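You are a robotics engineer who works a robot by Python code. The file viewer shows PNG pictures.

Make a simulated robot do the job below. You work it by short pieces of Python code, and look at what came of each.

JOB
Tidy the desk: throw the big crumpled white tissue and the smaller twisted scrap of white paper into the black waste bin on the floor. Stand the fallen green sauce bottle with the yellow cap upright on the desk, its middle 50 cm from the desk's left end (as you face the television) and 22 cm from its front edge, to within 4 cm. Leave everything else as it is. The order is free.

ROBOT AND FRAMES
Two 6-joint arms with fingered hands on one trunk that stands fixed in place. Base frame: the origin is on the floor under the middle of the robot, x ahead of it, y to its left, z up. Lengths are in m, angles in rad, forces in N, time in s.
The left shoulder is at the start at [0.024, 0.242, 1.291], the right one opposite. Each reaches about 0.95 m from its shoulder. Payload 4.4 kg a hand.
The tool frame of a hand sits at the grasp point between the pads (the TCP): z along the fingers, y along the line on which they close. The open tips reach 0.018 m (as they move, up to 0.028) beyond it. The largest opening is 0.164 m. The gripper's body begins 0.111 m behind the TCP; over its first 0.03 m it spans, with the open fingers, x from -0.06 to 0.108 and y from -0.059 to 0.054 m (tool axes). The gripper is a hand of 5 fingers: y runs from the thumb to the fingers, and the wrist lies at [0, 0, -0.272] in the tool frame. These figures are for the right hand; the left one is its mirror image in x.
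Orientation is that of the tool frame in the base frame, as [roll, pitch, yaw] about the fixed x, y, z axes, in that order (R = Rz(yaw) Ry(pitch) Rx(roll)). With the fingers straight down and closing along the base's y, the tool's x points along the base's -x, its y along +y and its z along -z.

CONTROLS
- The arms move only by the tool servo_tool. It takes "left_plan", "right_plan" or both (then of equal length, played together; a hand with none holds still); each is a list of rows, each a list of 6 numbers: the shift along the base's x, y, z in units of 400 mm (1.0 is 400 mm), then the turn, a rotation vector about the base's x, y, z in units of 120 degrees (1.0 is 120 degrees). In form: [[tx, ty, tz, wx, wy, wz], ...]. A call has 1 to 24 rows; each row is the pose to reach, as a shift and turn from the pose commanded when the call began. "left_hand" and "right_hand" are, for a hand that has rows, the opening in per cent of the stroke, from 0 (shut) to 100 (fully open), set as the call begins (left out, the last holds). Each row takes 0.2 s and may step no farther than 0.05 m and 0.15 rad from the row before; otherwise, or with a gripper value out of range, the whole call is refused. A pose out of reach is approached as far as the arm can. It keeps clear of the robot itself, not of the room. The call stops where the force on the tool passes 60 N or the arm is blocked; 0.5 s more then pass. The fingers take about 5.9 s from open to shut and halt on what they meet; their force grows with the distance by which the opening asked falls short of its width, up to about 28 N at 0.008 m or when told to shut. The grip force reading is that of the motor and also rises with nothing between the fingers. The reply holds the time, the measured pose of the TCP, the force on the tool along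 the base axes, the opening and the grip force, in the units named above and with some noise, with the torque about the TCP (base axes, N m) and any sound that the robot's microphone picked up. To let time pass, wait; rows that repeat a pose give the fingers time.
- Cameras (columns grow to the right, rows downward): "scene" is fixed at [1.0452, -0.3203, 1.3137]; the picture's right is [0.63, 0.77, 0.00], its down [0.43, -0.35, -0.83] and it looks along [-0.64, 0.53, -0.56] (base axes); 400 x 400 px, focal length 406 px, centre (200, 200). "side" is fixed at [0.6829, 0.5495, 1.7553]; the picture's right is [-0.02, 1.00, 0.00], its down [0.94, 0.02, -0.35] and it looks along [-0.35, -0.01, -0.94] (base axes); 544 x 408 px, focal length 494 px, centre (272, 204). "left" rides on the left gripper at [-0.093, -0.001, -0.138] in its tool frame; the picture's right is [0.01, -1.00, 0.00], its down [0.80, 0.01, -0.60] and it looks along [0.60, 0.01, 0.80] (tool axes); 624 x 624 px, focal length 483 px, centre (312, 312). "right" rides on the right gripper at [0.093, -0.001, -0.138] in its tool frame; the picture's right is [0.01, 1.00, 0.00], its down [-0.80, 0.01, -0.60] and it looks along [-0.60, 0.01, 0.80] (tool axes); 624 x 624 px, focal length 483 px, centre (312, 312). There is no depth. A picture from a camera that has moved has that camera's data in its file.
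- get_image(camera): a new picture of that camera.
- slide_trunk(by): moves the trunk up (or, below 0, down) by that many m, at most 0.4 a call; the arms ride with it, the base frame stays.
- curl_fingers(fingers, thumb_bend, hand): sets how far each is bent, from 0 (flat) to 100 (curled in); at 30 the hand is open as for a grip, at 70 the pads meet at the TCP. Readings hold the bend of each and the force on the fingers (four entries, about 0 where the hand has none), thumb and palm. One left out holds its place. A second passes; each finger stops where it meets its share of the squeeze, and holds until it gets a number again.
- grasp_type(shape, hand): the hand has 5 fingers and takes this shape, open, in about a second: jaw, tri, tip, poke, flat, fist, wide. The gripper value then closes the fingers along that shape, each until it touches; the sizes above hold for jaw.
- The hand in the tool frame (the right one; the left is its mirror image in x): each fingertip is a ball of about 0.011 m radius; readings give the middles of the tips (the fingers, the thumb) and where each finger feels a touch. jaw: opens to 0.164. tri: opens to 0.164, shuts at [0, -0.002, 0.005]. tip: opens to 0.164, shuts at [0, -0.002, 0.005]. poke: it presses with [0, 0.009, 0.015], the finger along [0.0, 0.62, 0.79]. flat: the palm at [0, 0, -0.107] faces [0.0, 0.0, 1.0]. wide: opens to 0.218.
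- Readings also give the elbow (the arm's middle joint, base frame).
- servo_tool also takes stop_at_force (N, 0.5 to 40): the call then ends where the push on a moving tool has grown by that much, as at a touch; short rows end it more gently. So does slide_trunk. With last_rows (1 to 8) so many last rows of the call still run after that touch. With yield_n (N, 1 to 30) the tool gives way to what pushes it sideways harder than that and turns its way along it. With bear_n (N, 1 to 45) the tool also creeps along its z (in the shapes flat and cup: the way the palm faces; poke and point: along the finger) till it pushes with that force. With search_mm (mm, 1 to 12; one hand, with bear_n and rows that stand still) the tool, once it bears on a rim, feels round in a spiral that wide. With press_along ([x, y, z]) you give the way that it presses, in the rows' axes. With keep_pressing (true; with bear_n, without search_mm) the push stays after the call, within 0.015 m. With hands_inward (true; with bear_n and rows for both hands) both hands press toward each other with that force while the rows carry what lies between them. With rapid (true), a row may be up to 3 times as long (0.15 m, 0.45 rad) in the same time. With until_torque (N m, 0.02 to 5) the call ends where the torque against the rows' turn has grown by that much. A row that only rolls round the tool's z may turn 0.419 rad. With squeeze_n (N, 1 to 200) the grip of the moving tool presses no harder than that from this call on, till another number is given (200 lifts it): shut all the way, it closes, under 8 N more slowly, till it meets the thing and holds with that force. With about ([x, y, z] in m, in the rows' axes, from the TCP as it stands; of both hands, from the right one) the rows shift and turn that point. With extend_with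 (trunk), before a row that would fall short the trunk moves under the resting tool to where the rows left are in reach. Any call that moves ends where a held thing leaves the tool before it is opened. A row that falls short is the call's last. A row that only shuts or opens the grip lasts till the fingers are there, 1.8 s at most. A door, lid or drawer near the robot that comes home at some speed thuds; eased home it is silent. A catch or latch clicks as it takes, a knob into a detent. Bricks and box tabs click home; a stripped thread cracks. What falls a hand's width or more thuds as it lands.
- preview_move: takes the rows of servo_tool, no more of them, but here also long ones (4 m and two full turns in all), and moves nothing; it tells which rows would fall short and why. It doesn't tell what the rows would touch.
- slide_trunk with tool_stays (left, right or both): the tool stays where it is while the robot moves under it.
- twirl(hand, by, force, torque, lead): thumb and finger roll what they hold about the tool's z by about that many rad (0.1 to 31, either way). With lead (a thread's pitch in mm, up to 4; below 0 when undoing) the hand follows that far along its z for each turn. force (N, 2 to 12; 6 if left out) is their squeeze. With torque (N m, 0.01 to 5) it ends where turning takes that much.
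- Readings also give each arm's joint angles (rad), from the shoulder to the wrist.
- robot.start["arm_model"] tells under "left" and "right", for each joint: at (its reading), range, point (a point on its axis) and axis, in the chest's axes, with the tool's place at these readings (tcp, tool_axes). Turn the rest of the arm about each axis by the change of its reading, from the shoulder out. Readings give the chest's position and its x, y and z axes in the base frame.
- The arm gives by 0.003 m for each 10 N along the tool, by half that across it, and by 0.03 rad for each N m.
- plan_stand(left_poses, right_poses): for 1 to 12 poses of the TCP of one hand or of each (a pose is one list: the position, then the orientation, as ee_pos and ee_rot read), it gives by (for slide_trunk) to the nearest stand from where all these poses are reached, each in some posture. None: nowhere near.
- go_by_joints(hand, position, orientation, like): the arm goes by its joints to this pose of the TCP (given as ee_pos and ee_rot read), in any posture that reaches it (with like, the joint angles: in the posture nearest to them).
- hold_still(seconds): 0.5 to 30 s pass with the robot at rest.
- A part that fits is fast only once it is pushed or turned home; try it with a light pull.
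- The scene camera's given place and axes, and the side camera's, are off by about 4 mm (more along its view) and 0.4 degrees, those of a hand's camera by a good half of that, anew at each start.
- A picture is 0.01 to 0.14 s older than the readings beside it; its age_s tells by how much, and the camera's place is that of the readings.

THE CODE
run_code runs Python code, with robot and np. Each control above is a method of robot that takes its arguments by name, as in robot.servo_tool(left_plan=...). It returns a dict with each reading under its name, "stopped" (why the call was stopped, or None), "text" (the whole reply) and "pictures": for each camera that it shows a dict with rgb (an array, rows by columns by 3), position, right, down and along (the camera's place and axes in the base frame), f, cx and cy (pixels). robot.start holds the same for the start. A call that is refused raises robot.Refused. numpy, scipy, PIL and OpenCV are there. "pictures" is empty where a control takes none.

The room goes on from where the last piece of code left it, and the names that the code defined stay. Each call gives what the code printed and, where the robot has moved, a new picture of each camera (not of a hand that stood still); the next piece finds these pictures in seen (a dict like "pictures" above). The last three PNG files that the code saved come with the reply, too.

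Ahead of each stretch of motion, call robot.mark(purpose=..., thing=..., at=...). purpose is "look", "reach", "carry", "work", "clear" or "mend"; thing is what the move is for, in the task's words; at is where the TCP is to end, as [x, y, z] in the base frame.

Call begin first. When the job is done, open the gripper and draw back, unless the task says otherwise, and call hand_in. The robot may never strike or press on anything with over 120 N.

Request:
begin()

```text
The code runs in /workdir/runs/start0.
clock: 0.0
left_ee_pos: [0.3321, 0.3979, 0.9871]
left_ee_rot: [-3.14, -0.003, 3.14]
left_ft_force: [-0.3, -0.2, 0.2]
left_ft_torque: [-0.02, 0.01, 0.01]
left_grip_width: 0.1638
left_grip_force: 0.2
left_shape: jaw
left_bend: [30.0, 30.0]
left_finger forces: [0.1, 0.0, 0.0, 0.0, 0.0, 0.0]
left_fingertips: [[-0.0434, 0.0929, 0.0064], [-0.0137, 0.0928, 0.0063], [0.0141, 0.0928, 0.0057], [0.0427, 0.0927, 0.0054], [-0.0002, -0.0962, 0.0025]]
left_joint angles: [0.052, 1.326, 0.0, 2.285, 1.408, -1.758, 2.288]
left_elbow: [0.0649, 0.5815, 1.2067]
right_ee_pos: [0.6612, -0.2404, 0.9598]
right_ee_rot: [-3.139, -0.001, -3.141]
right_ft_force: [-0.4, -0.5, 0.6]
right_ft_torque: [-0.03, -0.02, -0.02]
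right_grip_width: 0.164
right_grip_force: 0.2
right_shape: jaw
right_bend: [30.0, 30.0]
right_finger forces: [0.0, 0.1, 0.0, 0.0, 0.0, 0.0]
right_fingertips: [[0.0429, 0.0927, 0.0069], [0.0142, 0.0931, 0.0067], [-0.0146, 0.0927, 0.0067], [-0.0435, 0.093, 0.0069], [0.0, -0.096, 0.0041]]
right_joint angles: [0.972, 0.276, 0.0, 1.065, 0.314, -1.995, -1.412]
right_elbow: [0.3471, -0.2816, 1.1291]
trunk travel left (down, up): [-0.543, 0.199]
chest position: [0.0102, 0.0024, 1.2899]
chest axes: [[0.9999, 0.0, -0.0171], [0.0, 1.0, -0.002], [0.0171, 0.002, 0.9999]]
at 0 s; pictures: scene, right, left, side
```

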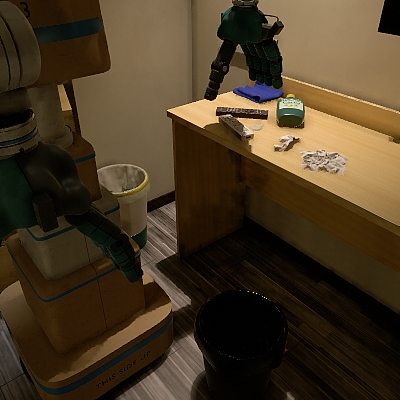

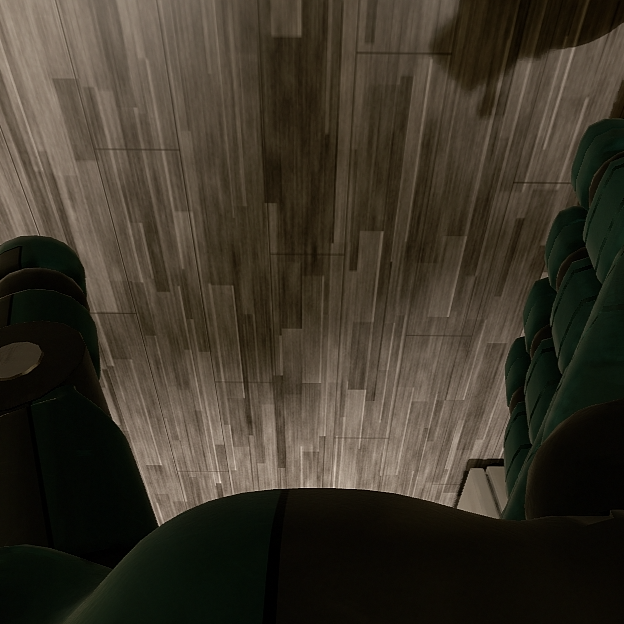

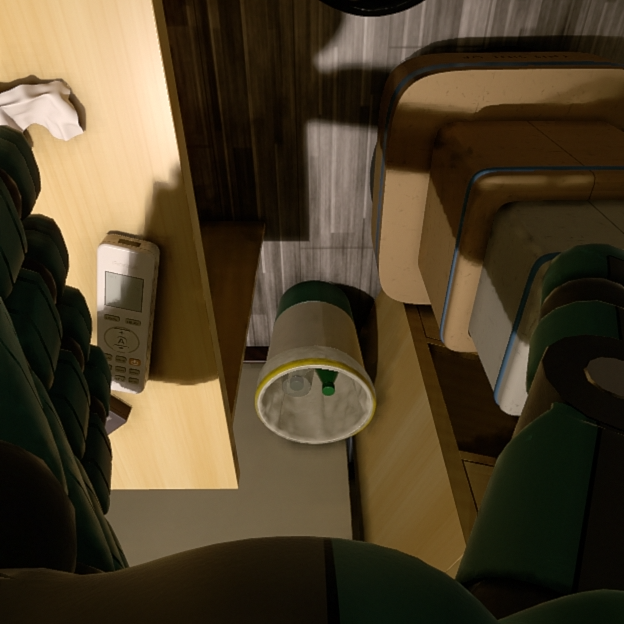

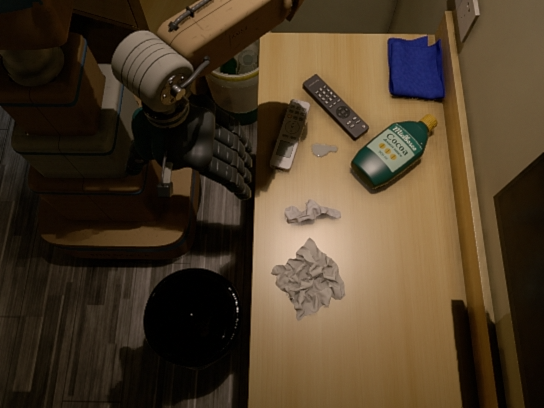

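```python
from PIL import Image
import cv2, json
S=robot.start
print(S.keys())
for k,p in S['pictures'].items():
    print(k,{a:b for a,b in p.items() if a!='rgb'})
print(S['arm_model'])
def up(rgb,box,s,name,gamma=1.0):
    im=np.array(rgb)[box[1]:box[3],box[0]:box[2]]
    im=(255*(im/255.)**gamma).astype(np.uint8)
    Image.fromarray(cv2.resize(im,None,fx=s,fy=s,interpolation=cv2.INTER_CUBIC)).save(name)
P=S['pictures']
up(P['side']['rgb'],(0,0,544,408),2.5,'a.png',0.7)
up(P['scene']['rgb'],(0,0,400,400),3,'b.png',0.7)
```

```text
dict_keys(['stopped', 'text', 'clock', 'left_ee_pos', 'left_ee_rot', 'left_ft_force', 'left_ft_torque', 'left_grip_width', 'left_grip_force', 'left_shape', 'left_bend', 'left_finger forces', 'left_fingertips', 'left_joint angles', 'left_elbow', 'right_ee_pos', 'right_ee_rot', 'right_ft_force', 'right_ft_torque', 'right_grip_width', 'right_grip_force', 'right_shape', 'right_bend', 'right_finger forces', 'right_fingertips', 'right_joint angles', 'right_elbow', 'trunk travel left (down, up)', 'chest position', 'chest axes', 'pictures', 'arm_model'])
scene {'position': array([ 1.0452, -0.3203,  1.3137]), 'right': array([0.6334, 0.7738, 0.    ]), 'down': array([ 0.432 , -0.3536, -0.8296]), 'along': array([-0.642 ,  0.5255, -0.5583]), 'f': 406.2, 'cx': 200.0, 'cy': 200.0, 'age_s': 0.094}
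right {'position': array([ 0.5681, -0.2427,  1.0984]), 'right': array([-0.0117,  0.9999, -0.001 ]), 'down': array([0.8007, 0.01  , 0.599 ]), 'along': array([ 0.599 ,  0.0062, -0.8007]), 'f': 482.7, 'cx': 312.0, 'cy': 312.0, 'age_s': 0.052}
left {'position': array([0.4256, 0.3965, 1.1248]), 'right': array([-0.0113, -0.9999,  0.0024]), 'down': array([-0.7993,  0.0106,  0.6009]), 'along': array([-0.6008,  0.0049, -0.7994]), 'f': 482.7, 'cx': 312.0, 'cy': 312.0, 'age_s': 0.025}
side {'position': array([0.6829, 0.5495, 1.7553]), 'right': array([-0.0205,  0.9998,  0.    ]), 'down': array([ 0.935 ,  0.0192, -0.3541]), 'along': array([-0.354 , -0.0073, -0.9352]), 'f': 494.5, 'cx': 272.0, 'cy': 204.0, 'age_s': 0.057}
{'left': {'at': [0.05236, 1.32732, 0.0, 2.28394, 1.40831, -1.75667, 2.28813], 'range': [[-1.15192, 2.96706], [-0.40143, 2.56563], [0.0, 0.0], [0.03491, 2.51327], [-2.86234, 2.86234], [-2.00713, 2.00713], [-3.00197, 3.00197]], 'point': [[0.0123, 0.1678, 0.0014], [0.0134, 0.2397, 0.0016], [0.0164, 0.3427, -0.0237], [0.0543, 0.5825, -0.0809], [0.152, 0.5373, -0.0647], [0.3154, 0.3937, -0.0207], [0.3166, 0.3939, -0.0757]], 'axis': [[0.0018, -0.9547, -0.2975], [0.9983, -0.0155, 0.0559], [0.0, 0.0, 0.0], [0.0506, -0.2394, -0.9696], [-0.7364, 0.6468, -0.1981], [-0.6575, -0.7533, -0.0151], [-0.0201, -0.0025, 0.9998]], 'slides': [False, False, False, False, False, False, False], 'tcp': [0.3209, 0.3944, -0.2926], 'tool_axes': [[-0.9998, 0.0005, -0.0201], [0.0005, 1.0, 0.0025], [0.0201, 0.0025, -0.9998]]}, 'right': {'at': [0.97285, 0.27576, 0.0, 1.06395, 0.31486, -1.99491, -1.41249], 'range': [[-1.15192, 2.96706], [-0.40143, 2.56563], [0.0, 0.0], [0.03491, 2.51327], [-2.86234, 2.86234], [-2.00713, 2.00713], [-3.00197, 3.00197]], 'point': [[0.0123, -0.1731, 0.0007], [0.0298, -0.2423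, 0.0096], [0.1178, -0.2574, -0.0477], [0.3404, -0.285, -0.157], [0.4474, -0.2775, -0.1384], [0.6451, -0.2457, -0.0426], [0.6463, -0.2456, -0.0976]], 'axis': [[-0.0017, -0.9559, 0.2936], [-0.5583, -0.2426, -0.7934], [0.0, 0.0, 0.0], [0.0184, -0.9597, 0.2805], [0.8907, 0.1432, 0.4314], [0.1582, -0.9874, 0.0012], [0.0218, 0.0023, -0.9998]], 'slides': [False, False, False, False, False, False, False], 'tcp': [0.651, -0.2451, -0.3145], 'tool_axes': [[-0.9998, -0.0006, -0.0218], [-0.0006, 1.0, 0.0023], [0.0218, 0.0023, -0.9998]]}}
at 0 s; pictures: a.png, b.png
```

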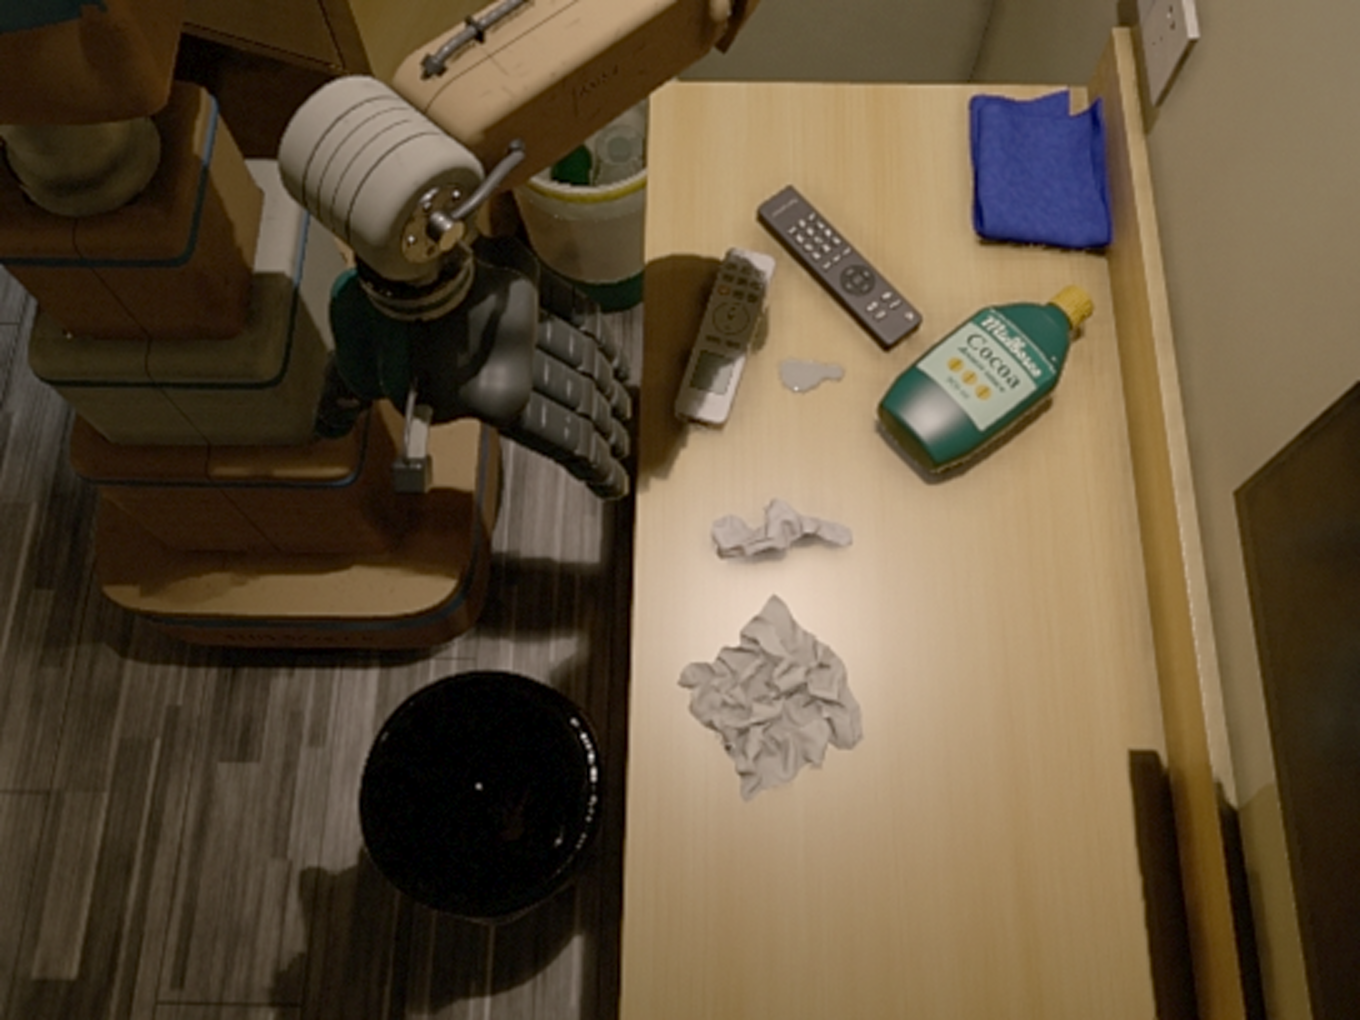

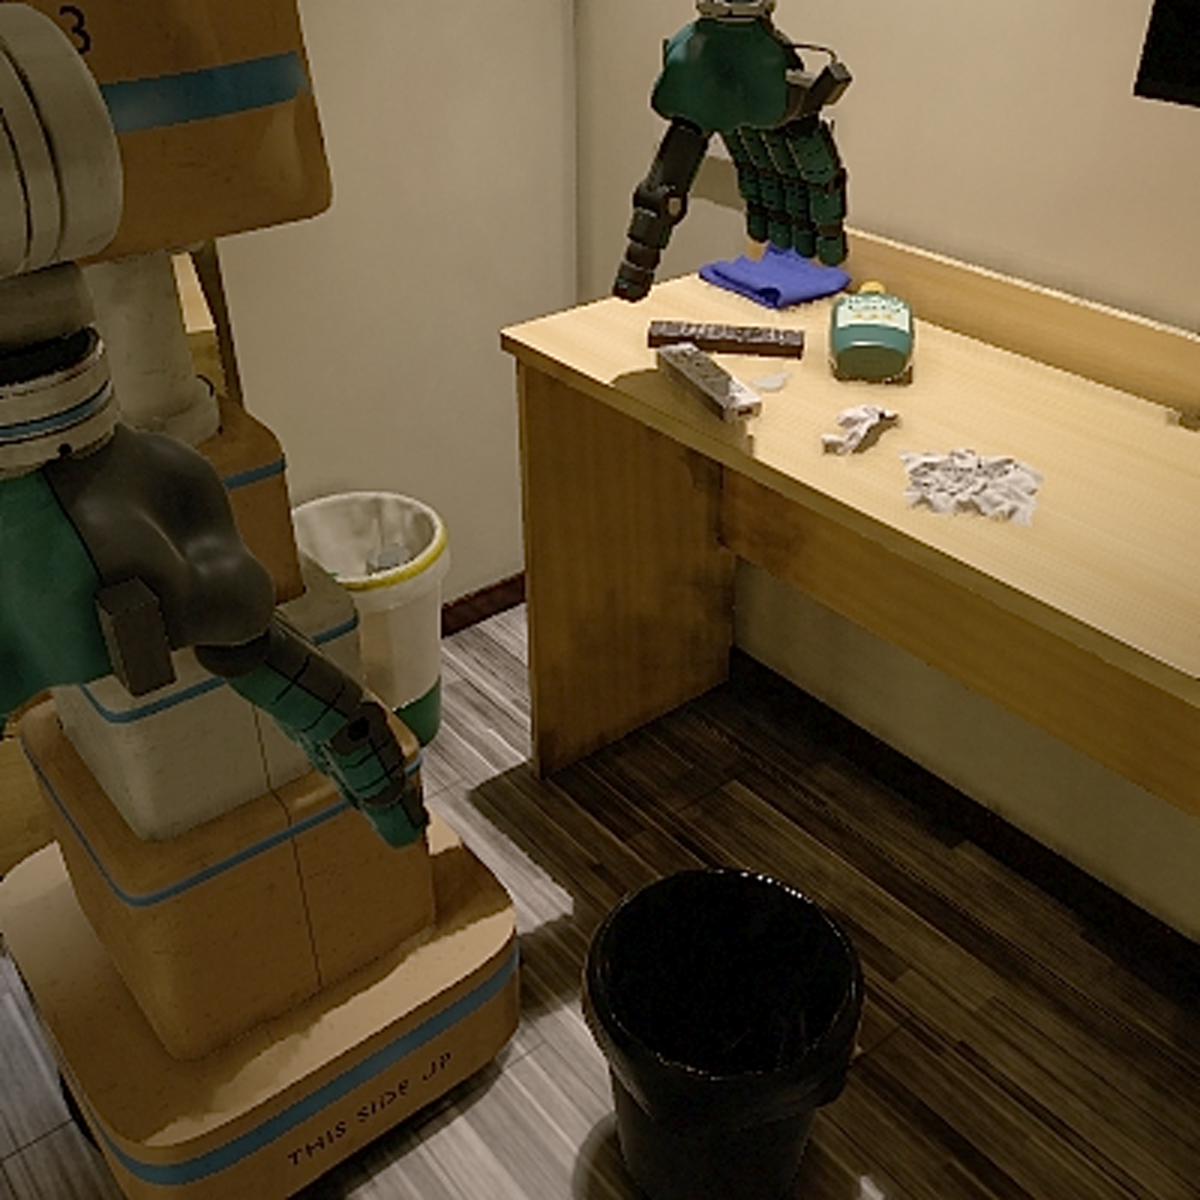

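```python
def ray(p,u,v):
    d=np.array(p['along'])+np.array(p['right'])*(u-p['cx'])/p['f']+np.array(p['down'])*(v-p['cy'])/p['f']
    return np.array(p['position']),d/np.linalg.norm(d)
def atz(p,u,v,z):
    o,d=ray(p,u,v); return o+d*(z-o[2])/d[2]
def tri(*obs):
    A=np.zeros((3,3));b=np.zeros(3);rs=[]
    for p,u,v in obs:
        o,d=ray(p,u,v);M=np.eye(3)-np.outer(d,d);A+=M;b+=M@o;rs.append((o,M))
    x=np.linalg.solve(A,b)
    return x.round(4),[round(float(np.linalg.norm(M@(x-o))),4) for o,M in rs]
def proj(p,x):
    d=np.array(x)-np.array(p['position']);z=d@np.array(p['along'])
    return np.array([p['cx']+p['f']*(d@np.array(p['right']))/z,p['cy']+p['f']*(d@np.array(p['down']))/z]).T
def avg(cam,n=8):
    ps=[robot.get_image(camera=cam)['pictures'][cam] for i in range(n)]
    q=dict(ps[-1]);q['rgb']=np.mean([p['rgb'] for p in ps],0).astype(np.uint8);return q
A={c:avg(c) for c in ['side','scene','left']}
print('corner',tri((P['side'],651/2.5,81/2.5),(P['scene'],500/3,329/3),(P['left'],238,489)))
up(A['side']['rgb'],(250,60,450,330),5,'a.png',0.8)
up(A['scene']['rgb'],(200,70,360,190),8,'b.png',0.9)
up(A['left']['rgb'],(0,0,312,520),2.5,'c.png',1)
```

```text
corner (array([-0.1598,  0.5032,  0.7444]), [0.0008, 0.0011, 0.0004])
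at 0 s; pictures: a.png, b.png, c.png
```

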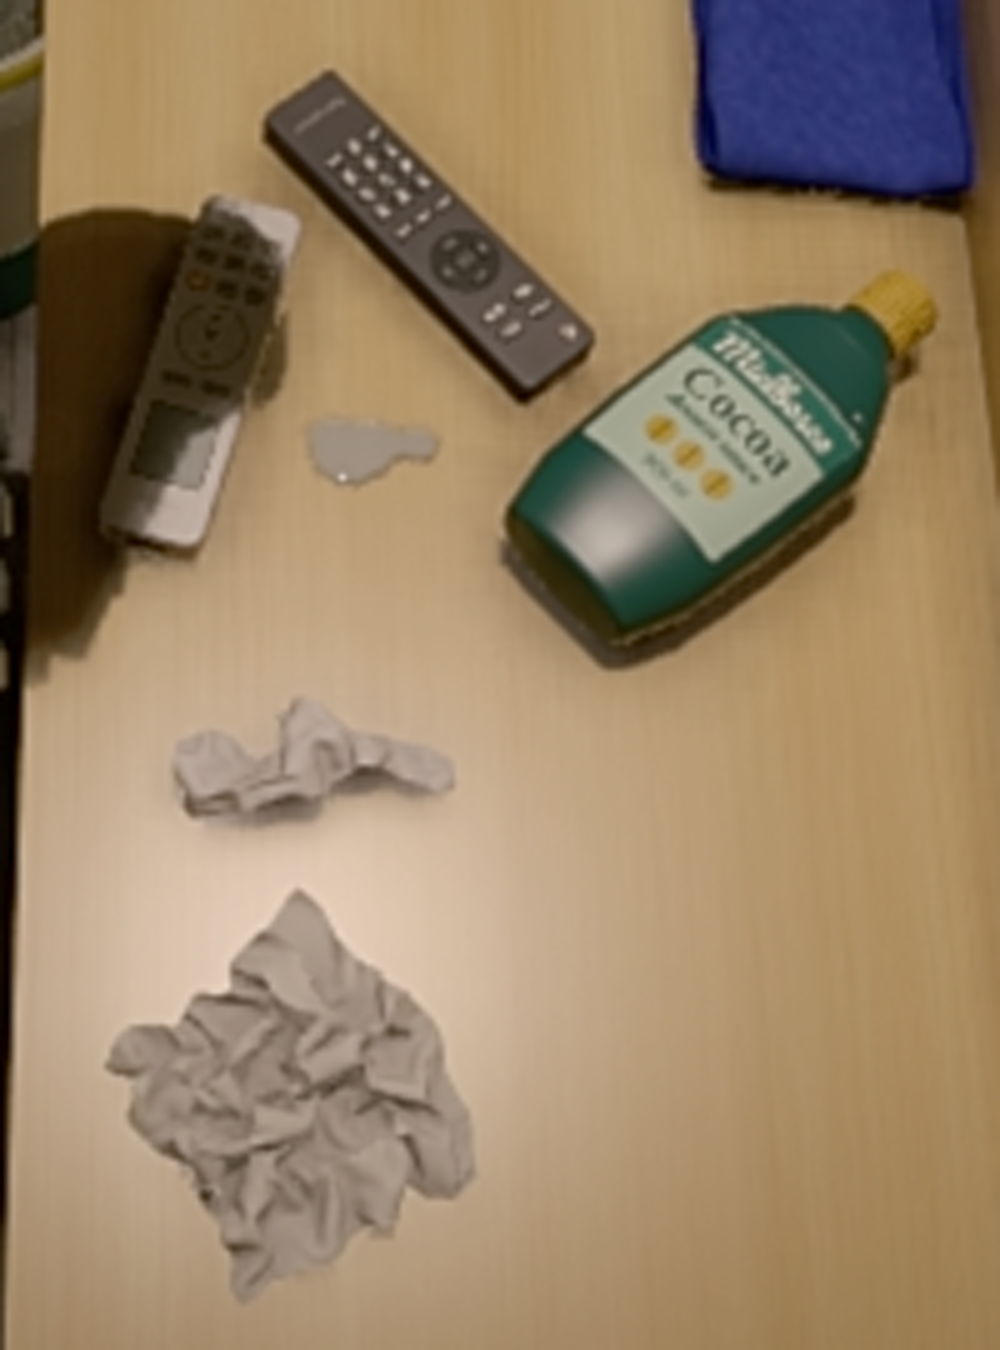

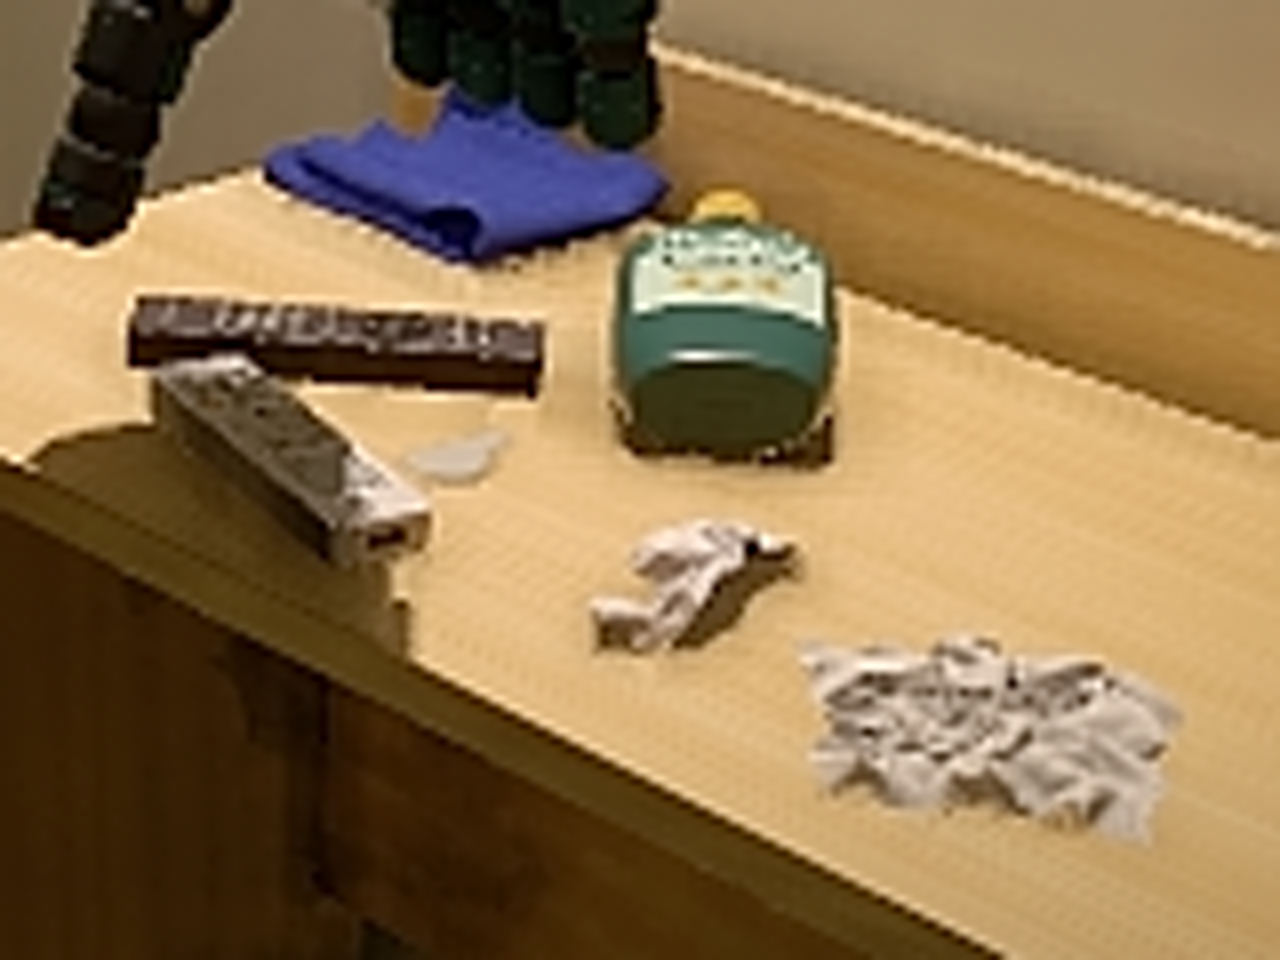

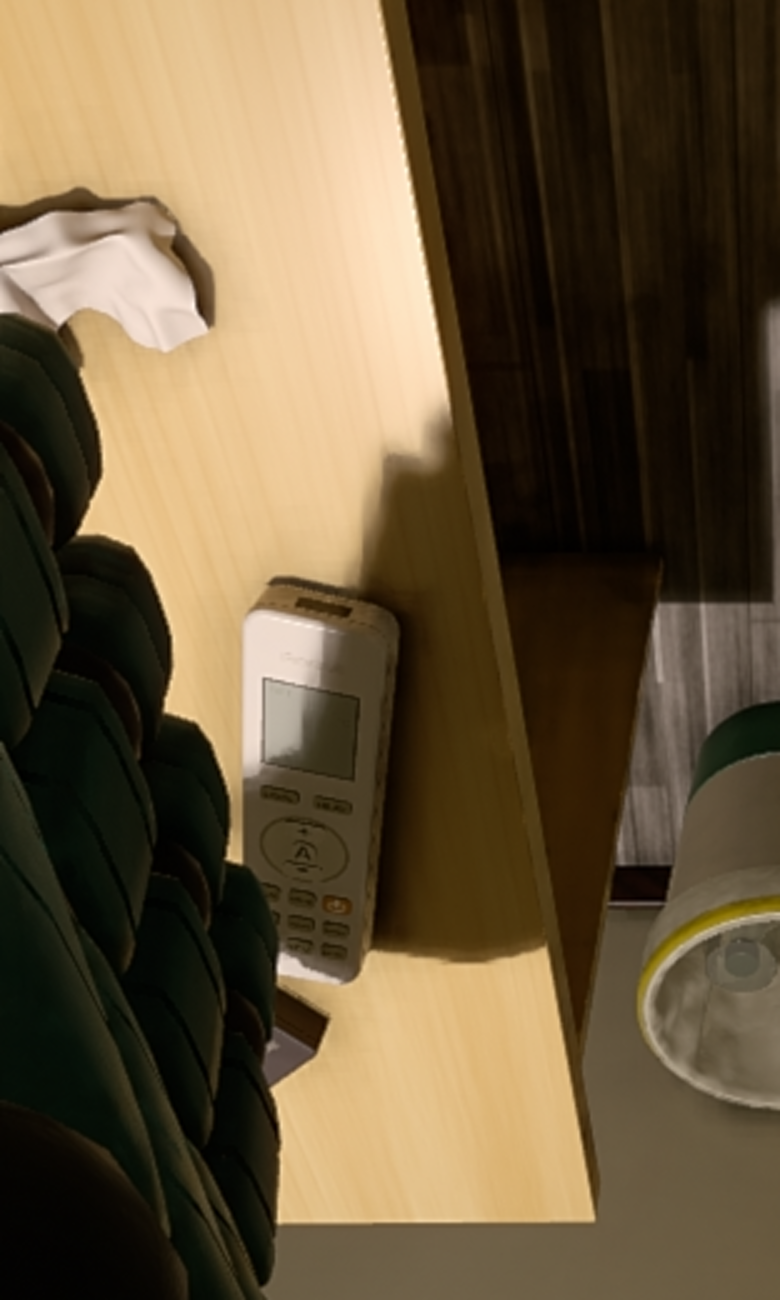

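```python
sd,sc,lf=A['side'],A['scene'],A['left']
Z=0.745
a=lambda u,v:(sd,250+u/5,60+v/5)
b=lambda u,v:(sc,200+u/8,70+v/8)
c=lambda u,v:(lf,u/2.5,v/2.5)
np.set_printoptions(precision=4,suppress=True)
print('front edge side',[atz(sd,u/2.5,v/2.5,Z) for u,v in [(651,81),(635,500),(620,1015)]])
print('left edge side',atz(sd,1085/2.5,87/2.5,Z),'back',atz(sd,1108/2.5,270/2.5,Z),atz(sd,1160/2.5,740/2.5,Z))
print('front edge left',[atz(*c(u,v),Z) for u,v in [(594,1221),(378,0),(280,1223)]])
print('front edge scene',[atz(sc,u/3,v/3,Z) for u,v in [(500,329),(1200,680)]])
print('cap', tri(a(895,310),b(728,212)))
print('label mid dot',tri(a(688,456),b(727,281)))
print('label left dot',tri(a(660,428),b(690,280)))
print('label right dot',tri(a(716,485),b(767,285)))
print('label BL',tri(a(580,433),b(632,311)))
print('label BR',tri(a(714,563),b(823,328)))
print('base top mid',tri(a(562,578),b(725,362)))
print('scrap tip far',tri(a(453,775),b(795,545)))
print('scrap near corner',tri(a(190,812),b(645,650)), tri(a(178,745),b(592,603),c(165,352)))
print('scrap bump',tri(a(300,700),b(635,560)))
print('tissue corners',tri(a(298,890),b(803,650)),tri(a(240,1300),b(1148,838)),tri(a(108,1062),b(815,790)),tri(a(460,1195),b(1180,715)))
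print('puddle',tri(a(438,442),b(508,432)))
for n,pts,z in [('scrap',[(178,745),(190,812),(300,700),(320,795),(453,775)],0.76),('tissue',[(298,890),(108,1062),(240,1300),(460,1195),(440,1030),(290,1095)],0.755),('bottle',[(505,520),(625,640),(720,315),(870,465),(915,290)],0.775),('remote',[(330,70),(265,125),(525,398),(595,345)],0.76)]:
    print(n,[atz(*a(*q),z) for q in pts])
up(sd['rgb'],(130,250,260,390),7,'a.png',0.45)
up(sc['rgb'],(180,275,310,400),7,'b.png',0.45)
```

```text
front edge side [array([-0.1603,  0.503 ,  0.745 ]), array([0.2919, 0.502 , 0.745 ]), array([0.71  , 0.5046, 0.745 ])]
left edge side [-0.1618  0.9388  0.745 ] back [0.0502 0.9402 0.745 ] [0.4932 0.9375 0.745 ]
front edge left [array([-0.1578,  0.5031,  0.745 ]), array([0.3999, 0.5023, 0.745 ]), array([-0.1571,  0.6736,  0.745 ])]
front edge scene [array([-0.1568,  0.5022,  0.745 ]), array([0.7651, 0.4995, 0.745 ])]
cap (array([0.1095, 0.8904, 0.7813]), [0.0005, 0.0005])
label mid dot (array([0.1921, 0.7891, 0.796 ]), [0.0006, 0.0006])
label left dot (array([0.1795, 0.7782, 0.7957]), [0.0003, 0.0003])
label right dot (array([0.2053, 0.8004, 0.7953]), [0.0007, 0.0007])
label BL (array([0.1782, 0.7443, 0.7891]), [0.0007, 0.0007])
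label BR (array([0.238 , 0.7997, 0.7859]), [0.0005, 0.0005])
base top mid (array([0.2444, 0.7321, 0.7884]), [0.0039, 0.0039])
scrap tip far (array([0.3214, 0.6896, 0.7463]), [0.0021, 0.0021])
scrap near corner (array([0.3406, 0.5764, 0.7436]), [0.0012, 0.0012]) (array([0.3144, 0.5747, 0.7574]), [0.0038, 0.0031, 0.0063])
scrap bump (array([0.2909, 0.6244, 0.749 ]), [0.0, 0.0])
tissue corners (array([0.3763, 0.6237, 0.7432]), [0.0006, 0.0006]) (array([0.5478, 0.5985, 0.7466]), [0.0007, 0.0007]) (array([0.4501, 0.5431, 0.7422]), [0.0017, 0.0017]) (array([0.5025, 0.6876, 0.7449]), [0.002, 0.002])
puddle (array([0.1611, 0.689 , 0.7428]), [0.0005, 0.0005])
scrap [array([0.317 , 0.5711, 0.76  ]), array([0.3472, 0.5765, 0.76  ]), array([0.2952, 0.6236, 0.76  ]), array([0.3384, 0.6318, 0.76  ]), array([0.3282, 0.6886, 0.76  ])]
tissue [array([0.3793, 0.6225, 0.755 ]), array([0.4546, 0.544 , 0.755 ]), array([0.5495, 0.5984, 0.755 ]), array([0.5061, 0.687 , 0.755 ]), array([0.4383, 0.6808, 0.755 ]), array([0.4668, 0.6187, 0.755 ])]
bottle [array([0.2148, 0.7126, 0.775 ]), array([0.2706, 0.7621, 0.775 ]), array([0.1105, 0.8135, 0.775 ]), array([0.1847, 0.8746, 0.775 ]), array([0.0957, 0.9028, 0.775 ])]
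remote [array([-0.0282,  0.6401,  0.76  ]), array([0.0034, 0.6089, 0.76  ]), array([0.1464, 0.7264, 0.76  ]), array([0.1185, 0.7594, 0.76  ])]
at 0 s; pictures: a.png, b.png
```

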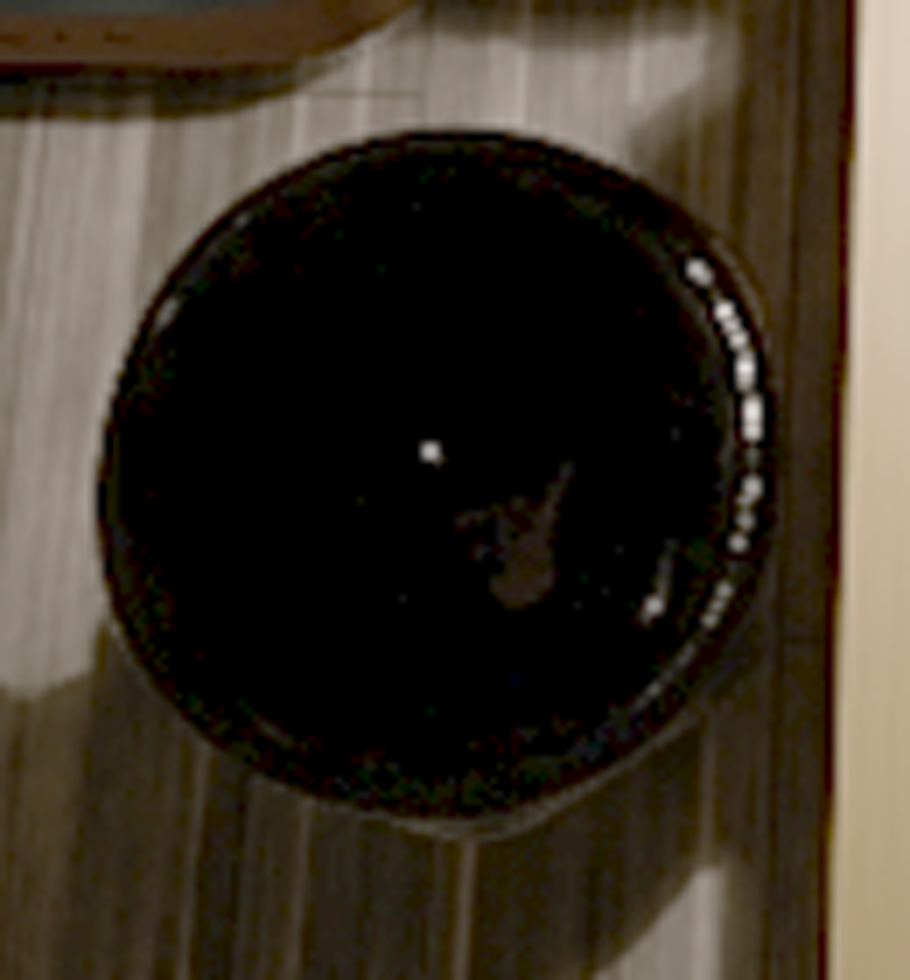

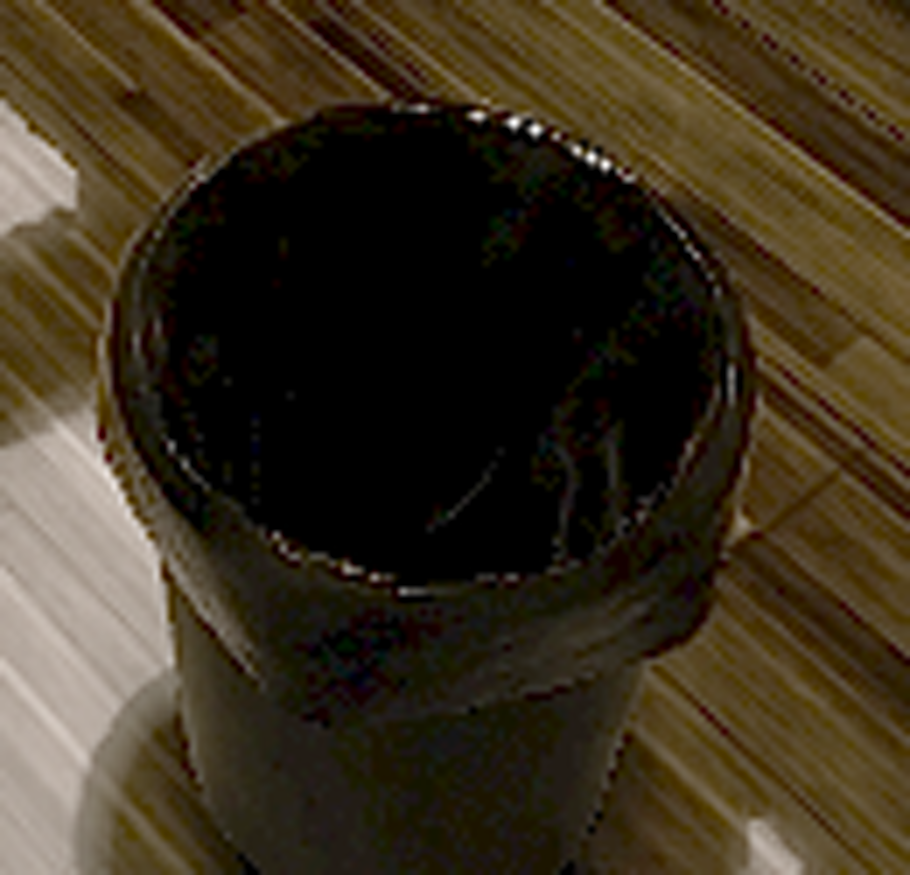

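```python
from scipy.optimize import least_squares
from scipy.spatial.transform import Rotation as Rot, Slerp
pa=[(450,130),(100,490),(775,440),(440,815),(200,245),(690,230),(200,735)]
pb=[(420,100),(110,350),(752,370),(420,605),(200,165),(650,185),(200,510),(650,530)]
def res(q):
    r=[np.linalg.norm(atz(sd,130+u/7,250+v/7,q[2])[:2]-q[:2])-q[3] for u,v in pa]
    r+=[np.linalg.norm(atz(sc,180+u/7,275+v/7,q[2])[:2]-q[:2])-q[3] for u,v in pb]
    return r
o=least_squares(res,[0.5,0.3,0.3,0.13]);print(o.x,o.fun)
BIN=o.x
AM=S['arm_model']['left']
def fk(q,chest=None,full=False):
    cp=np.array((chest or S)['chest position']);ca=np.array((chest or S)['chest axes']).T
    pts=[np.array(x,float) for x in AM['point']]+[np.array(AM['tcp'],float)]
    ax=[np.array(x,float) for x in AM['axis']];R=np.array(AM['tool_axes']).T
    for i in range(7):
        if i==2: continue
        r=Rot.from_rotvec(ax[i]/np.linalg.norm(ax[i])*(q[i]-AM['at'][i])).as_matrix()
        for j in range(i+1,8): pts[j]=pts[i]+r@(pts[j]-pts[i])
        for j in range(i+1,7): ax[j]=r@ax[j]
        R=r@R
    pts=[cp+ca@x for x in pts]
    return (pts,ca@R) if full else (pts[-1],ca@R)
print(fk(S['left_joint angles'],full=True))
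```

```text
[0.479  0.3114 0.2906 0.1396] [-0.0022 -0.0011  0.0029  0.0043 -0.0033  0.0007  0.0034 -0.0012  0.0043
  0.0007 -0.0006  0.0008 -0.0013  0.0009 -0.0082]
([array([0.0225, 0.1702, 1.2908]), array([0.0236, 0.2421, 1.2908]), array([0.0262, 0.345 , 1.2651]), array([0.0631, 0.5846, 1.2064]), array([0.161 , 0.5394, 1.2211]), array([0.325 , 0.3958, 1.2628]), array([0.3252, 0.3958, 1.2078]), array([0.3256, 0.3959, 0.9908])], array([[-1.    ,  0.0016,  0.0021],
       [ 0.0015,  1.    ,  0.0003],
       [-0.0021,  0.0003, -1.0001]]))
at 0 s; pictures: none, as the robot has not moved
```

```python
IDX=[0,1,3,4,5,6]
LO=np.array([AM['range'][i][0] for i in IDX]);HI=np.array([AM['range'][i][1] for i in IDX])
def chest_at(dz): return {'chest position':np.array(S['chest position'])+[0,0,dz],'chest axes':S['chest axes']}
def ik(p,R,q0,ch):
    def f(x):
        q=np.zeros(7);q[IDX]=x;pp,RR=fk(q,ch)
        return np.r_[pp-p,0.3*Rot.from_matrix(RR@R.T).as_rotvec()]
    o=least_squares(f,np.clip(np.array(q0)[IDX],LO+1e-4,HI-1e-4),bounds=(LO,HI))
    q=np.zeros(7);q[IDX]=o.x;return q,np.linalg.norm(o.fun)
R0=np.diag([-1.,1,-1])
Rz=lambda d:Rot.from_euler('z',d,degrees=True).as_matrix()
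def down(yaw): return Rz(yaw)@R0
def track(poses,q,ch,n=8,verbose=True):
    for (n0,p0,Ra),(n1,p1,Rb) in zip(poses[:-1],poses[1:]):
        sl=Slerp([0,1],Rot.from_matrix([Ra,Rb]));w=0
        for t in np.linspace(0,1,n+1)[1:]:
            q,e=ik(np.array(p0)*(1-t)+np.array(p1)*t,sl(t).as_matrix(),q,ch);w=max(w,e)
        pts,_=fk(q,ch,True)
        if verbose: print(f'{n1:10s} worst {w:.4f} end {e:.4f} q',q.round(2),'elbow',pts[3].round(2),'wrist',pts[5].round(2))
    return q
u=np.array([-0.665,0.747,0]);u/=np.linalg.norm(u);w_=np.cross(u,[0,0,1])
Rup=Rot.from_rotvec(w_*np.pi/2).as_matrix();print(Rup@u)
for dz in [0,-0.12,-0.17]:
  for yawb in [-48.3,131.7]:
    print('--- dz',dz,yawb)
    ch=chest_at(dz)
    Rg=Rot.from_rotvec(-w_*np.radians(15)).as_matrix()@down(yawb)
    Rp=Rz(-70)@Rup@Rg
    ps=[('start',np.array(S['left_ee_pos'])+[0,0,dz],R0),('tissue',[0.463,0.615,0.773],down(-55)),('up',[0.47,0.35,0.85],down(-80)),('bin',[0.479,0.311,0.56+dz],down(-90)),('up',[0.47,0.35,0.85],down(-90)),('scrap',[0.32,0.63,0.773],down(-90)),('bottle',[0.185,0.80,0.78],Rg),('lift',[0.22,0.78,0.9],Rg),('place',[0.34,0.723,0.84],Rp)]
    track(ps,np.array(S['left_joint angles']),ch)
print(Rg,Rp)
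```

```text
[-0.  0.  1.]
--- dz 0 -48.3
tissue     worst 0.0000 end 0.0000 q [ 0.35  0.85  0.    1.03  0.81 -1.52  0.31] elbow [0.16 0.5  1.08] wrist [0.46 0.61 1.04]
up         worst 0.0050 end 0.0050 q [ 0.32  0.48  0.    1.75  0.53 -2.01  0.37] elbow [0.16 0.4  1.  ] wrist [0.47 0.35 1.12]
bin        worst 0.0000 end 0.0000 q [ 0.38  0.18  0.    0.84  0.21 -1.2  -0.03] elbow [0.19 0.3  0.98] wrist [0.48 0.31 0.83]
up         worst 0.0050 end 0.0050 q [ 0.32  0.48  0.    1.75  0.53 -2.01  0.19] elbow [0.16 0.4  1.  ] wrist [0.47 0.35 1.12]
scrap      worst 0.0000 end 0.0000 q [-0.15  1.09  0.    1.46  1.11 -1.36 -0.15] elbow [0.01 0.56 1.13] wrist [0.32 0.63 1.04]
bottle     worst 0.0000 end 0.0000 q [-0.15  1.21  0.    0.57  1.77 -1.29 -0.41] elbow [0.02 0.57 1.17] wrist [0.14 0.85 1.04]
lift       worst 0.0000 end 0.0000 q [-0.52  1.54  0.    1.    2.15 -1.2  -0.18] elbow [-0.02  0.59  1.28] wrist [0.17 0.83 1.16]
place      worst 0.1471 end 0.1471 q [-1.15  2.02  0.    2.05 -0.1  -1.06  1.21] elbow [0.07 0.57 1.4 ] wrist [0.17 0.54 1.09]
--- dz 0 131.7
tissue     worst 0.0000 end 0.0000 q [ 0.35  0.85  0.    1.03  0.81 -1.52  0.31] elbow [0.16 0.5  1.08] wrist [0.46 0.61 1.04]
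up         worst 0.0050 end 0.0050 q [ 0.32  0.48  0.    1.75  0.53 -2.01  0.37] elbow [0.16 0.4  1.  ] wrist [0.47 0.35 1.12]
bin        worst 0.0000 end 0.0000 q [ 0.38  0.18  0.    0.84  0.21 -1.2  -0.03] elbow [0.19 0.3  0.98] wrist [0.48 0.31 0.83]
up         worst 0.0050 end 0.0050 q [ 0.32  0.48  0.    1.75  0.53 -2.01  0.19] elbow [0.16 0.4  1.  ] wrist [0.47 0.35 1.12]
scrap      worst 0.0000 end 0.0000 q [-0.15  1.09  0.    1.46  1.11 -1.36 -0.15] elbow [0.01 0.56 1.13] wrist [0.32 0.63 1.04]
bottle     worst 0.0688 end 0.0688 q [-0.48  1.33  0.    1.15  1.71 -1.   -3.  ] elbow [-0.05  0.58  1.22] wrist [0.17 0.78 1.06]
lift       worst 0.0656 end 0.0533 q [-0.52  1.58  0.    1.17  1.98 -1.12 -3.  ] elbow [-0.01  0.6   1.29] wrist [0.22 0.79 1.16]
place      worst 0.1470 end 0.1470 q [-1.15  2.02  0.    2.05 -0.1  -1.06 -1.93] elbow [0.07 0.57 1.4 ] wrist [0.17 0.54 1.09]
--- dz -0.12 -48.3
tissue     worst 0.0000 end 0.0000 q [ 0.35  1.03  0.    1.26  0.98 -1.72  0.45] elbow [0.15 0.54 1.01] wrist [0.46 0.61 1.04]
up         worst 0.0449 end 0.0449 q [ 0.36  0.8   0.    1.93  1.   -2.01  0.62] elbow [0.17 0.49 0.95] wrist [0.44 0.39 1.11]
bin        worst 0.0347 end 0.0000 q [ 0.38  0.18  0.    0.84  0.21 -1.2  -0.03] elbow [0.19 0.3  0.86] wrist [0.48 0.31 0.71]
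up         worst 0.0449 end 0.0449 q [ 0.36  0.8   0.    1.93  1.   -2.01  0.44] elbow [0.17 0.49 0.95] wrist [0.44 0.39 1.11]
scrap      worst 0.0261 end 0.0000 q [-0.29  1.48  0.    1.64  1.48 -1.29 -0.01] elbow [0.01 0.6  1.14] wrist [0.32 0.63 1.04]
bottle     worst 0.0000 end 0.0000 q [-0.55  1.53  0.    0.91  2.21 -1.22 -0.29] elbow [-0.02  0.59  1.16] wrist [0.14 0.85 1.04]
lift       worst 0.0176 end 0.0176 q [-0.99  1.94  0.    0.9   2.83 -1.27 -0.41] elbow [0.04 0.58 1.27] wrist [0.18 0.85 1.16]
place      worst 0.0667 end 0.0000 q [-0.52  1.04  0.    2.01 -0.45 -1.26  0.2 ] elbow [-0.09  0.54  1.01] wrist [0.22 0.49 0.91]
--- dz -0.12 131.7
tissue     worst 0.0000 end 0.0000 q [ 0.35  1.03  0.    1.26  0.98 -1.72  0.45] elbow [0.15 0.54 1.01] wrist [0.46 0.61 1.04]
up         worst 0.0449 end 0.0449 q [ 0.36  0.8   0.    1.93  1.   -2.01  0.62] elbow [0.17 0.49 0.95] wrist [0.44 0.39 1.11]
bin        worst 0.0347 end 0.0000 q [ 0.38  0.18  0.    0.84  0.21 -1.2  -0.03] elbow [0.19 0.3  0.86] wrist [0.48 0.31 0.71]
up         worst 0.0449 end 0.0449 q [ 0.36  0.8   0.    1.93  1.   -2.01  0.44] elbow [0.17 0.49 0.95] wrist [0.44 0.39 1.11]
scrap      worst 0.0261 end 0.0000 q [-0.29  1.48  0.    1.64  1.48 -1.29 -0.01] elbow [0.01 0.6  1.14] wrist [0.32 0.63 1.04]
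bottle     worst 0.0727 end 0.0727 q [-0.58  1.59  0.    1.15  1.99 -1.1  -3.  ] elbow [-0.02  0.59  1.18] wrist [0.2  0.8  1.04]
lift       worst 0.0748 end 0.0746 q [-0.37  1.72  0.    1.    2.06 -1.43 -3.  ] elbow [0.02 0.59 1.22] wrist [0.25 0.82 1.16]
place      worst 0.0700 end 0.0000 q [-0.52  1.04  0.    2.01 -0.45 -1.26 -2.95] elbow [-0.09  0.54  1.01] wrist [0.22 0.49 0.91]
--- dz -0.17 -48.3
tissue     worst 0.0000 end 0.0000 q [ 0.37  1.1   0.    1.31  1.05 -1.79  0.49] elbow [0.15 0.55 0.99] wrist [0.46 0.61 1.04]
up         worst 0.0522 end 0.0522 q [ 0.41  0.93  0.    1.98  1.18 -2.01  0.72] elbow [0.17 0.51 0.94] wrist [0.43 0.4  1.11]
bin        worst 0.0456 end 0.0000 q [ 0.38  0.18  0.    0.84  0.21 -1.2  -0.03] elbow [0.19 0.3  0.81] wrist [0.48 0.31 0.66]
up         worst 0.0522 end 0.0522 q [ 0.41  0.93  0.    1.98  1.18 -2.01  0.55] elbow [0.17 0.51 0.94] wrist [0.43 0.4  1.11]
scrap      worst 0.0326 end 0.0000 q [-0.47  1.79  0.    1.68  1.77 -1.09 -0.03] elbow [0.03 0.59 1.19] wrist [0.32 0.63 1.04]
bottle     worst 0.0157 end 0.0000 q [-0.82  1.73  0.    0.96  2.54 -1.17 -0.37] elbow [-0.01  0.59  1.18] wrist [0.14 0.85 1.04]
lift       worst 0.0280 end 0.0280 q [-0.88  1.94  0.    0.78  2.75 -1.44 -0.38] elbow [0.05 0.58 1.22] wrist [0.19 0.87 1.16]
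place      worst 0.0845 end 0.0204 q [-1.15  2.29  0.    2.12  0.1  -1.38  1.35] elbow [0.15 0.54 1.26] wrist [0.21 0.5  0.94]
--- dz -0.17 131.7
tissue     worst 0.0000 end 0.0000 q [ 0.37  1.1   0.    1.31  1.05 -1.79  0.49] elbow [0.15 0.55 0.99] wrist [0.46 0.61 1.04]
up         worst 0.0522 end 0.0522 q [ 0.41  0.93  0.    1.98  1.18 -2.01  0.72] elbow [0.17 0.51 0.94] wrist [0.43 0.4  1.11]
bin        worst 0.0456 end 0.0000 q [ 0.38  0.18  0.    0.84  0.21 -1.2  -0.03] elbow [0.19 0.3  0.81] wrist [0.48 0.31 0.66]
up         worst 0.0522 end 0.0522 q [ 0.41  0.93  0.    1.98  1.18 -2.01  0.55] elbow [0.17 0.51 0.94] wrist [0.43 0.4  1.11]
scrap      worst 0.0326 end 0.0000 q [-0.47  1.79  0.    1.68  1.77 -1.09 -0.03] elbow [0.03 0.59 1.19] wrist [0.32 0.63 1.04]
bottle     worst 0.0823 end 0.0823 q [-0.53  1.66  0.    1.09  2.04 -1.22 -3.  ] elbow [0.   0.6  1.15] wrist [0.22 0.81 1.03]
lift       worst 0.0836 end 0.0809 q [-0.26  1.75  0.    0.92  2.04 -1.58 -3.  ] elbow [0.04 0.59 1.18] wrist [0.26 0.83 1.16]
place      worst 0.0846 end 0.0203 q [-1.15  2.29  0.    2.12  0.1  -1.38 -1.79] elbow [0.15 0.54 1.26] wrist [0.21 0.5  0.94]
[[ 0.6426 -0.7466  0.1721]
 [-0.7212 -0.6652 -0.1933]
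 [ 0.2588  0.0001 -0.9659]] [[-0.1224 -0.8803  0.4583]
 [-0.228   0.4744  0.8503]
 [-0.9659 -0.0004 -0.2588]]
at 0 s; pictures: none, as the robot has not moved
```

```python
al=5
for dz in [0,-0.1,-0.2]:
    ch=chest_at(dz)
    Rg=Rot.from_rotvec(-w_*np.radians(al)).as_matrix()@down(-48.3)
    q0,e=ik(np.array([0.185,0.80,0.776]),Rg,[-0.15,1.21,0,0.57,1.77,-1.29,-0.41],ch)
    print('dz',dz,q0.round(2),round(e,4))
    for fy in [30,0,-20,-40,-60,-80,-100,-120,-140,-160]:
        Rp=Rz(fy)@Rup@Rg
        ps=[('bottle',[0.185,0.80,0.776],Rg),('lift',[0.21,0.78,0.86],Rg)]
        q=track(ps,q0,ch,3,False)
        print(fy,end=' ')
        q=track([ps[1],('place',[0.34,0.723,0.86],Rp)],q,ch,12)
```

```text
dz 0 [-0.27  1.25  0.    0.86  1.61 -1.17 -0.13] 0.0
30 place      worst 0.0908 end 0.0908 q [ 0.78  0.62  0.    0.18 -0.52 -1.96  0.63] elbow [0.29 0.41 1.12] wrist [0.53 0.57 0.95]
0 place      worst 0.0086 end 0.0086 q [ 0.72  0.51  0.    0.18 -0.8  -1.73  0.59] elbow [0.28 0.38 1.09] wrist [0.51 0.52 0.89]
-20 place      worst 0.0000 end 0.0000 q [ 0.25  0.48  0.    1.02 -0.94 -1.74  0.28] elbow [0.14 0.4  0.99] wrist [0.44 0.47 0.88]
-40 place      worst 0.0000 end 0.0000 q [-0.04  0.48  0.    1.39 -1.   -1.49  0.2 ] elbow [0.04 0.41 0.98] wrist [0.35 0.45 0.88]
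-60 place      worst 0.0000 end 0.0000 q [-0.28  0.55  0.    1.58 -1.03 -1.16  0.25] elbow [-0.05  0.43  1.  ] wrist [0.25 0.47 0.88]
-80 place      worst 0.0000 end 0.0000 q [-0.47  0.68  0.    1.61 -1.16 -0.82  0.5 ] elbow [-0.11  0.46  1.04] wrist [0.17 0.51 0.88]
-100 place      worst 0.0000 end 0.0000 q [-0.58  0.82  0.    1.49 -1.69 -0.58  1.14] elbow [-0.13  0.49  1.09] wrist [0.11 0.58 0.88]
-120 place      worst 0.0007 end 0.0000 q [-0.54  0.91  0.    1.21 -2.54 -0.7   2.01] elbow [-0.11  0.51  1.1 ] wrist [0.07 0.67 0.88]
-140 place      worst 0.0393 end 0.0393 q [-0.51  0.99  0.    1.05 -2.86 -0.94  2.32] elbow [-0.1   0.53  1.12] wrist [0.06 0.72 0.91]
-160 place      worst 0.0407 end 0.0407 q [ 0.03  0.98  0.    0.18 -0.36  1.65 -0.6 ] elbow [0.06 0.54 1.1 ] wrist [0.09 0.81 0.91]
dz -0.1 [-0.58  1.55  0.    1.08  1.98 -1.1  -0.07] 0.0
30 place      worst 0.2299 end 0.2299 q [-1.15  2.57  0.    1.42  2.05 -1.36  1.03] elbow [0.22 0.48 1.34] wrist [0.4  0.62 1.1 ]
0 place      worst 0.1876 end 0.1876 q [-1.09  2.57  0.    1.74  1.46 -1.21  1.21] elbow [0.22 0.48 1.35] wrist [0.36 0.55 1.06]
-20 place      worst 0.1518 end 0.1518 q [-1.12  2.57  0.    1.9   1.06 -1.21  1.38] elbow [0.22 0.48 1.35] wrist [0.31 0.51 1.04]
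-40 place      worst 0.1155 end 0.1155 q [-1.15  2.57  0.    2.02  0.73 -1.28  1.48] elbow [0.22 0.48 1.34] wrist [0.28 0.49 1.02]
-60 place      worst 0.0977 end 0.0977 q [-1.15  2.44  0.    2.11  0.35 -1.38  1.44] elbow [0.19 0.51 1.34] wrist [0.24 0.48 1.01]
-80 place      worst 0.0515 end 0.0000 q [-0.6   0.96  0.    1.92 -0.83 -1.02  0.39] elbow [-0.12  0.52  1.02] wrist [0.17 0.51 0.88]
-100 place      worst 0.0681 end 0.0000 q [-0.78  1.14  0.    1.79 -1.23 -0.75  0.95] elbow [-0.14  0.55  1.1 ] wrist [0.11 0.58 0.88]
-120 place      worst 0.0822 end 0.0000 q [-0.8   1.21  0.    1.52 -2.01 -0.71  1.75] elbow [-0.13  0.56  1.12] wrist [0.07 0.67 0.88]
-140 place      worst 0.0866 end 0.0000 q [-0.61  1.18  0.    1.11  0.38  1.   -0.74] elbow [-0.09  0.56  1.08] wrist [0.07 0.76 0.88]
-160 place      worst 0.0960 end 0.0031 q [ 0.05  1.1   0.    0.17 -0.33  1.76 -0.49] elbow [0.06 0.56 1.03] wrist [0.1  0.85 0.89]
dz -0.2 [-1.05  1.94  0.    1.    2.68 -1.08 -0.34] 0.0172
30 place      worst 0.1913 end 0.1913 q [-1.07  2.57  0.    1.36  2.   -1.56  0.96] elbow [0.22 0.47 1.26] wrist [0.42 0.62 1.04]
0 place      worst 0.1436 end 0.1436 q [-0.96  2.57  0.    1.73  1.48 -1.41  1.1 ] elbow [0.21 0.47 1.28] wrist [0.38 0.53 1.01]
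-20 place      worst 0.1034 end 0.1034 q [-0.98  2.57  0.    1.91  1.14 -1.38  1.24] elbow [0.21 0.47 1.27] wrist [0.34 0.5  0.98]
-40 place      worst 0.0601 end 0.0601 q [-1.06  2.57  0.    2.04  0.79 -1.43  1.4 ] elbow [0.22 0.47 1.26] wrist [0.3  0.48 0.94]
-60 place      worst 0.0741 end 0.0237 q [-1.15  2.53  0.    2.12  0.44 -1.53  1.49] elbow [0.22 0.49 1.24] wrist [0.25 0.47 0.92]
-80 place      worst 0.0950 end 0.0084 q [-1.15  2.07  0.    2.14 -0.29 -1.53  1.22] elbow [0.08 0.57 1.2 ] wrist [0.17 0.51 0.89]
-100 place      worst 0.1204 end 0.0141 q [-1.15  1.76  0.    1.97 -0.9  -1.23  1.23] elbow [-0.02  0.59  1.16] wrist [0.11 0.58 0.87]
-120 place      worst 0.1469 end 0.0172 q [-1.15  1.66  0.    1.67 -1.53 -1.06  1.68] elbow [-0.05  0.59  1.15] wrist [0.08 0.67 0.86]
-140 place      worst 0.1588 end 0.0000 q [-1.01  1.57  0.    1.35  0.97  1.1  -0.95] elbow [-0.07  0.59  1.12] wrist [0.07 0.76 0.88]
-160 place      worst 0.1526 end 0.1274 q [-0.02  1.36  0.    0.42  2.86 -1.69 -3.  ] elbow [0.05 0.59 1.02] wrist [0.15 0.89 0.95]
at 0 s; pictures: none, as the robot has not moved
```

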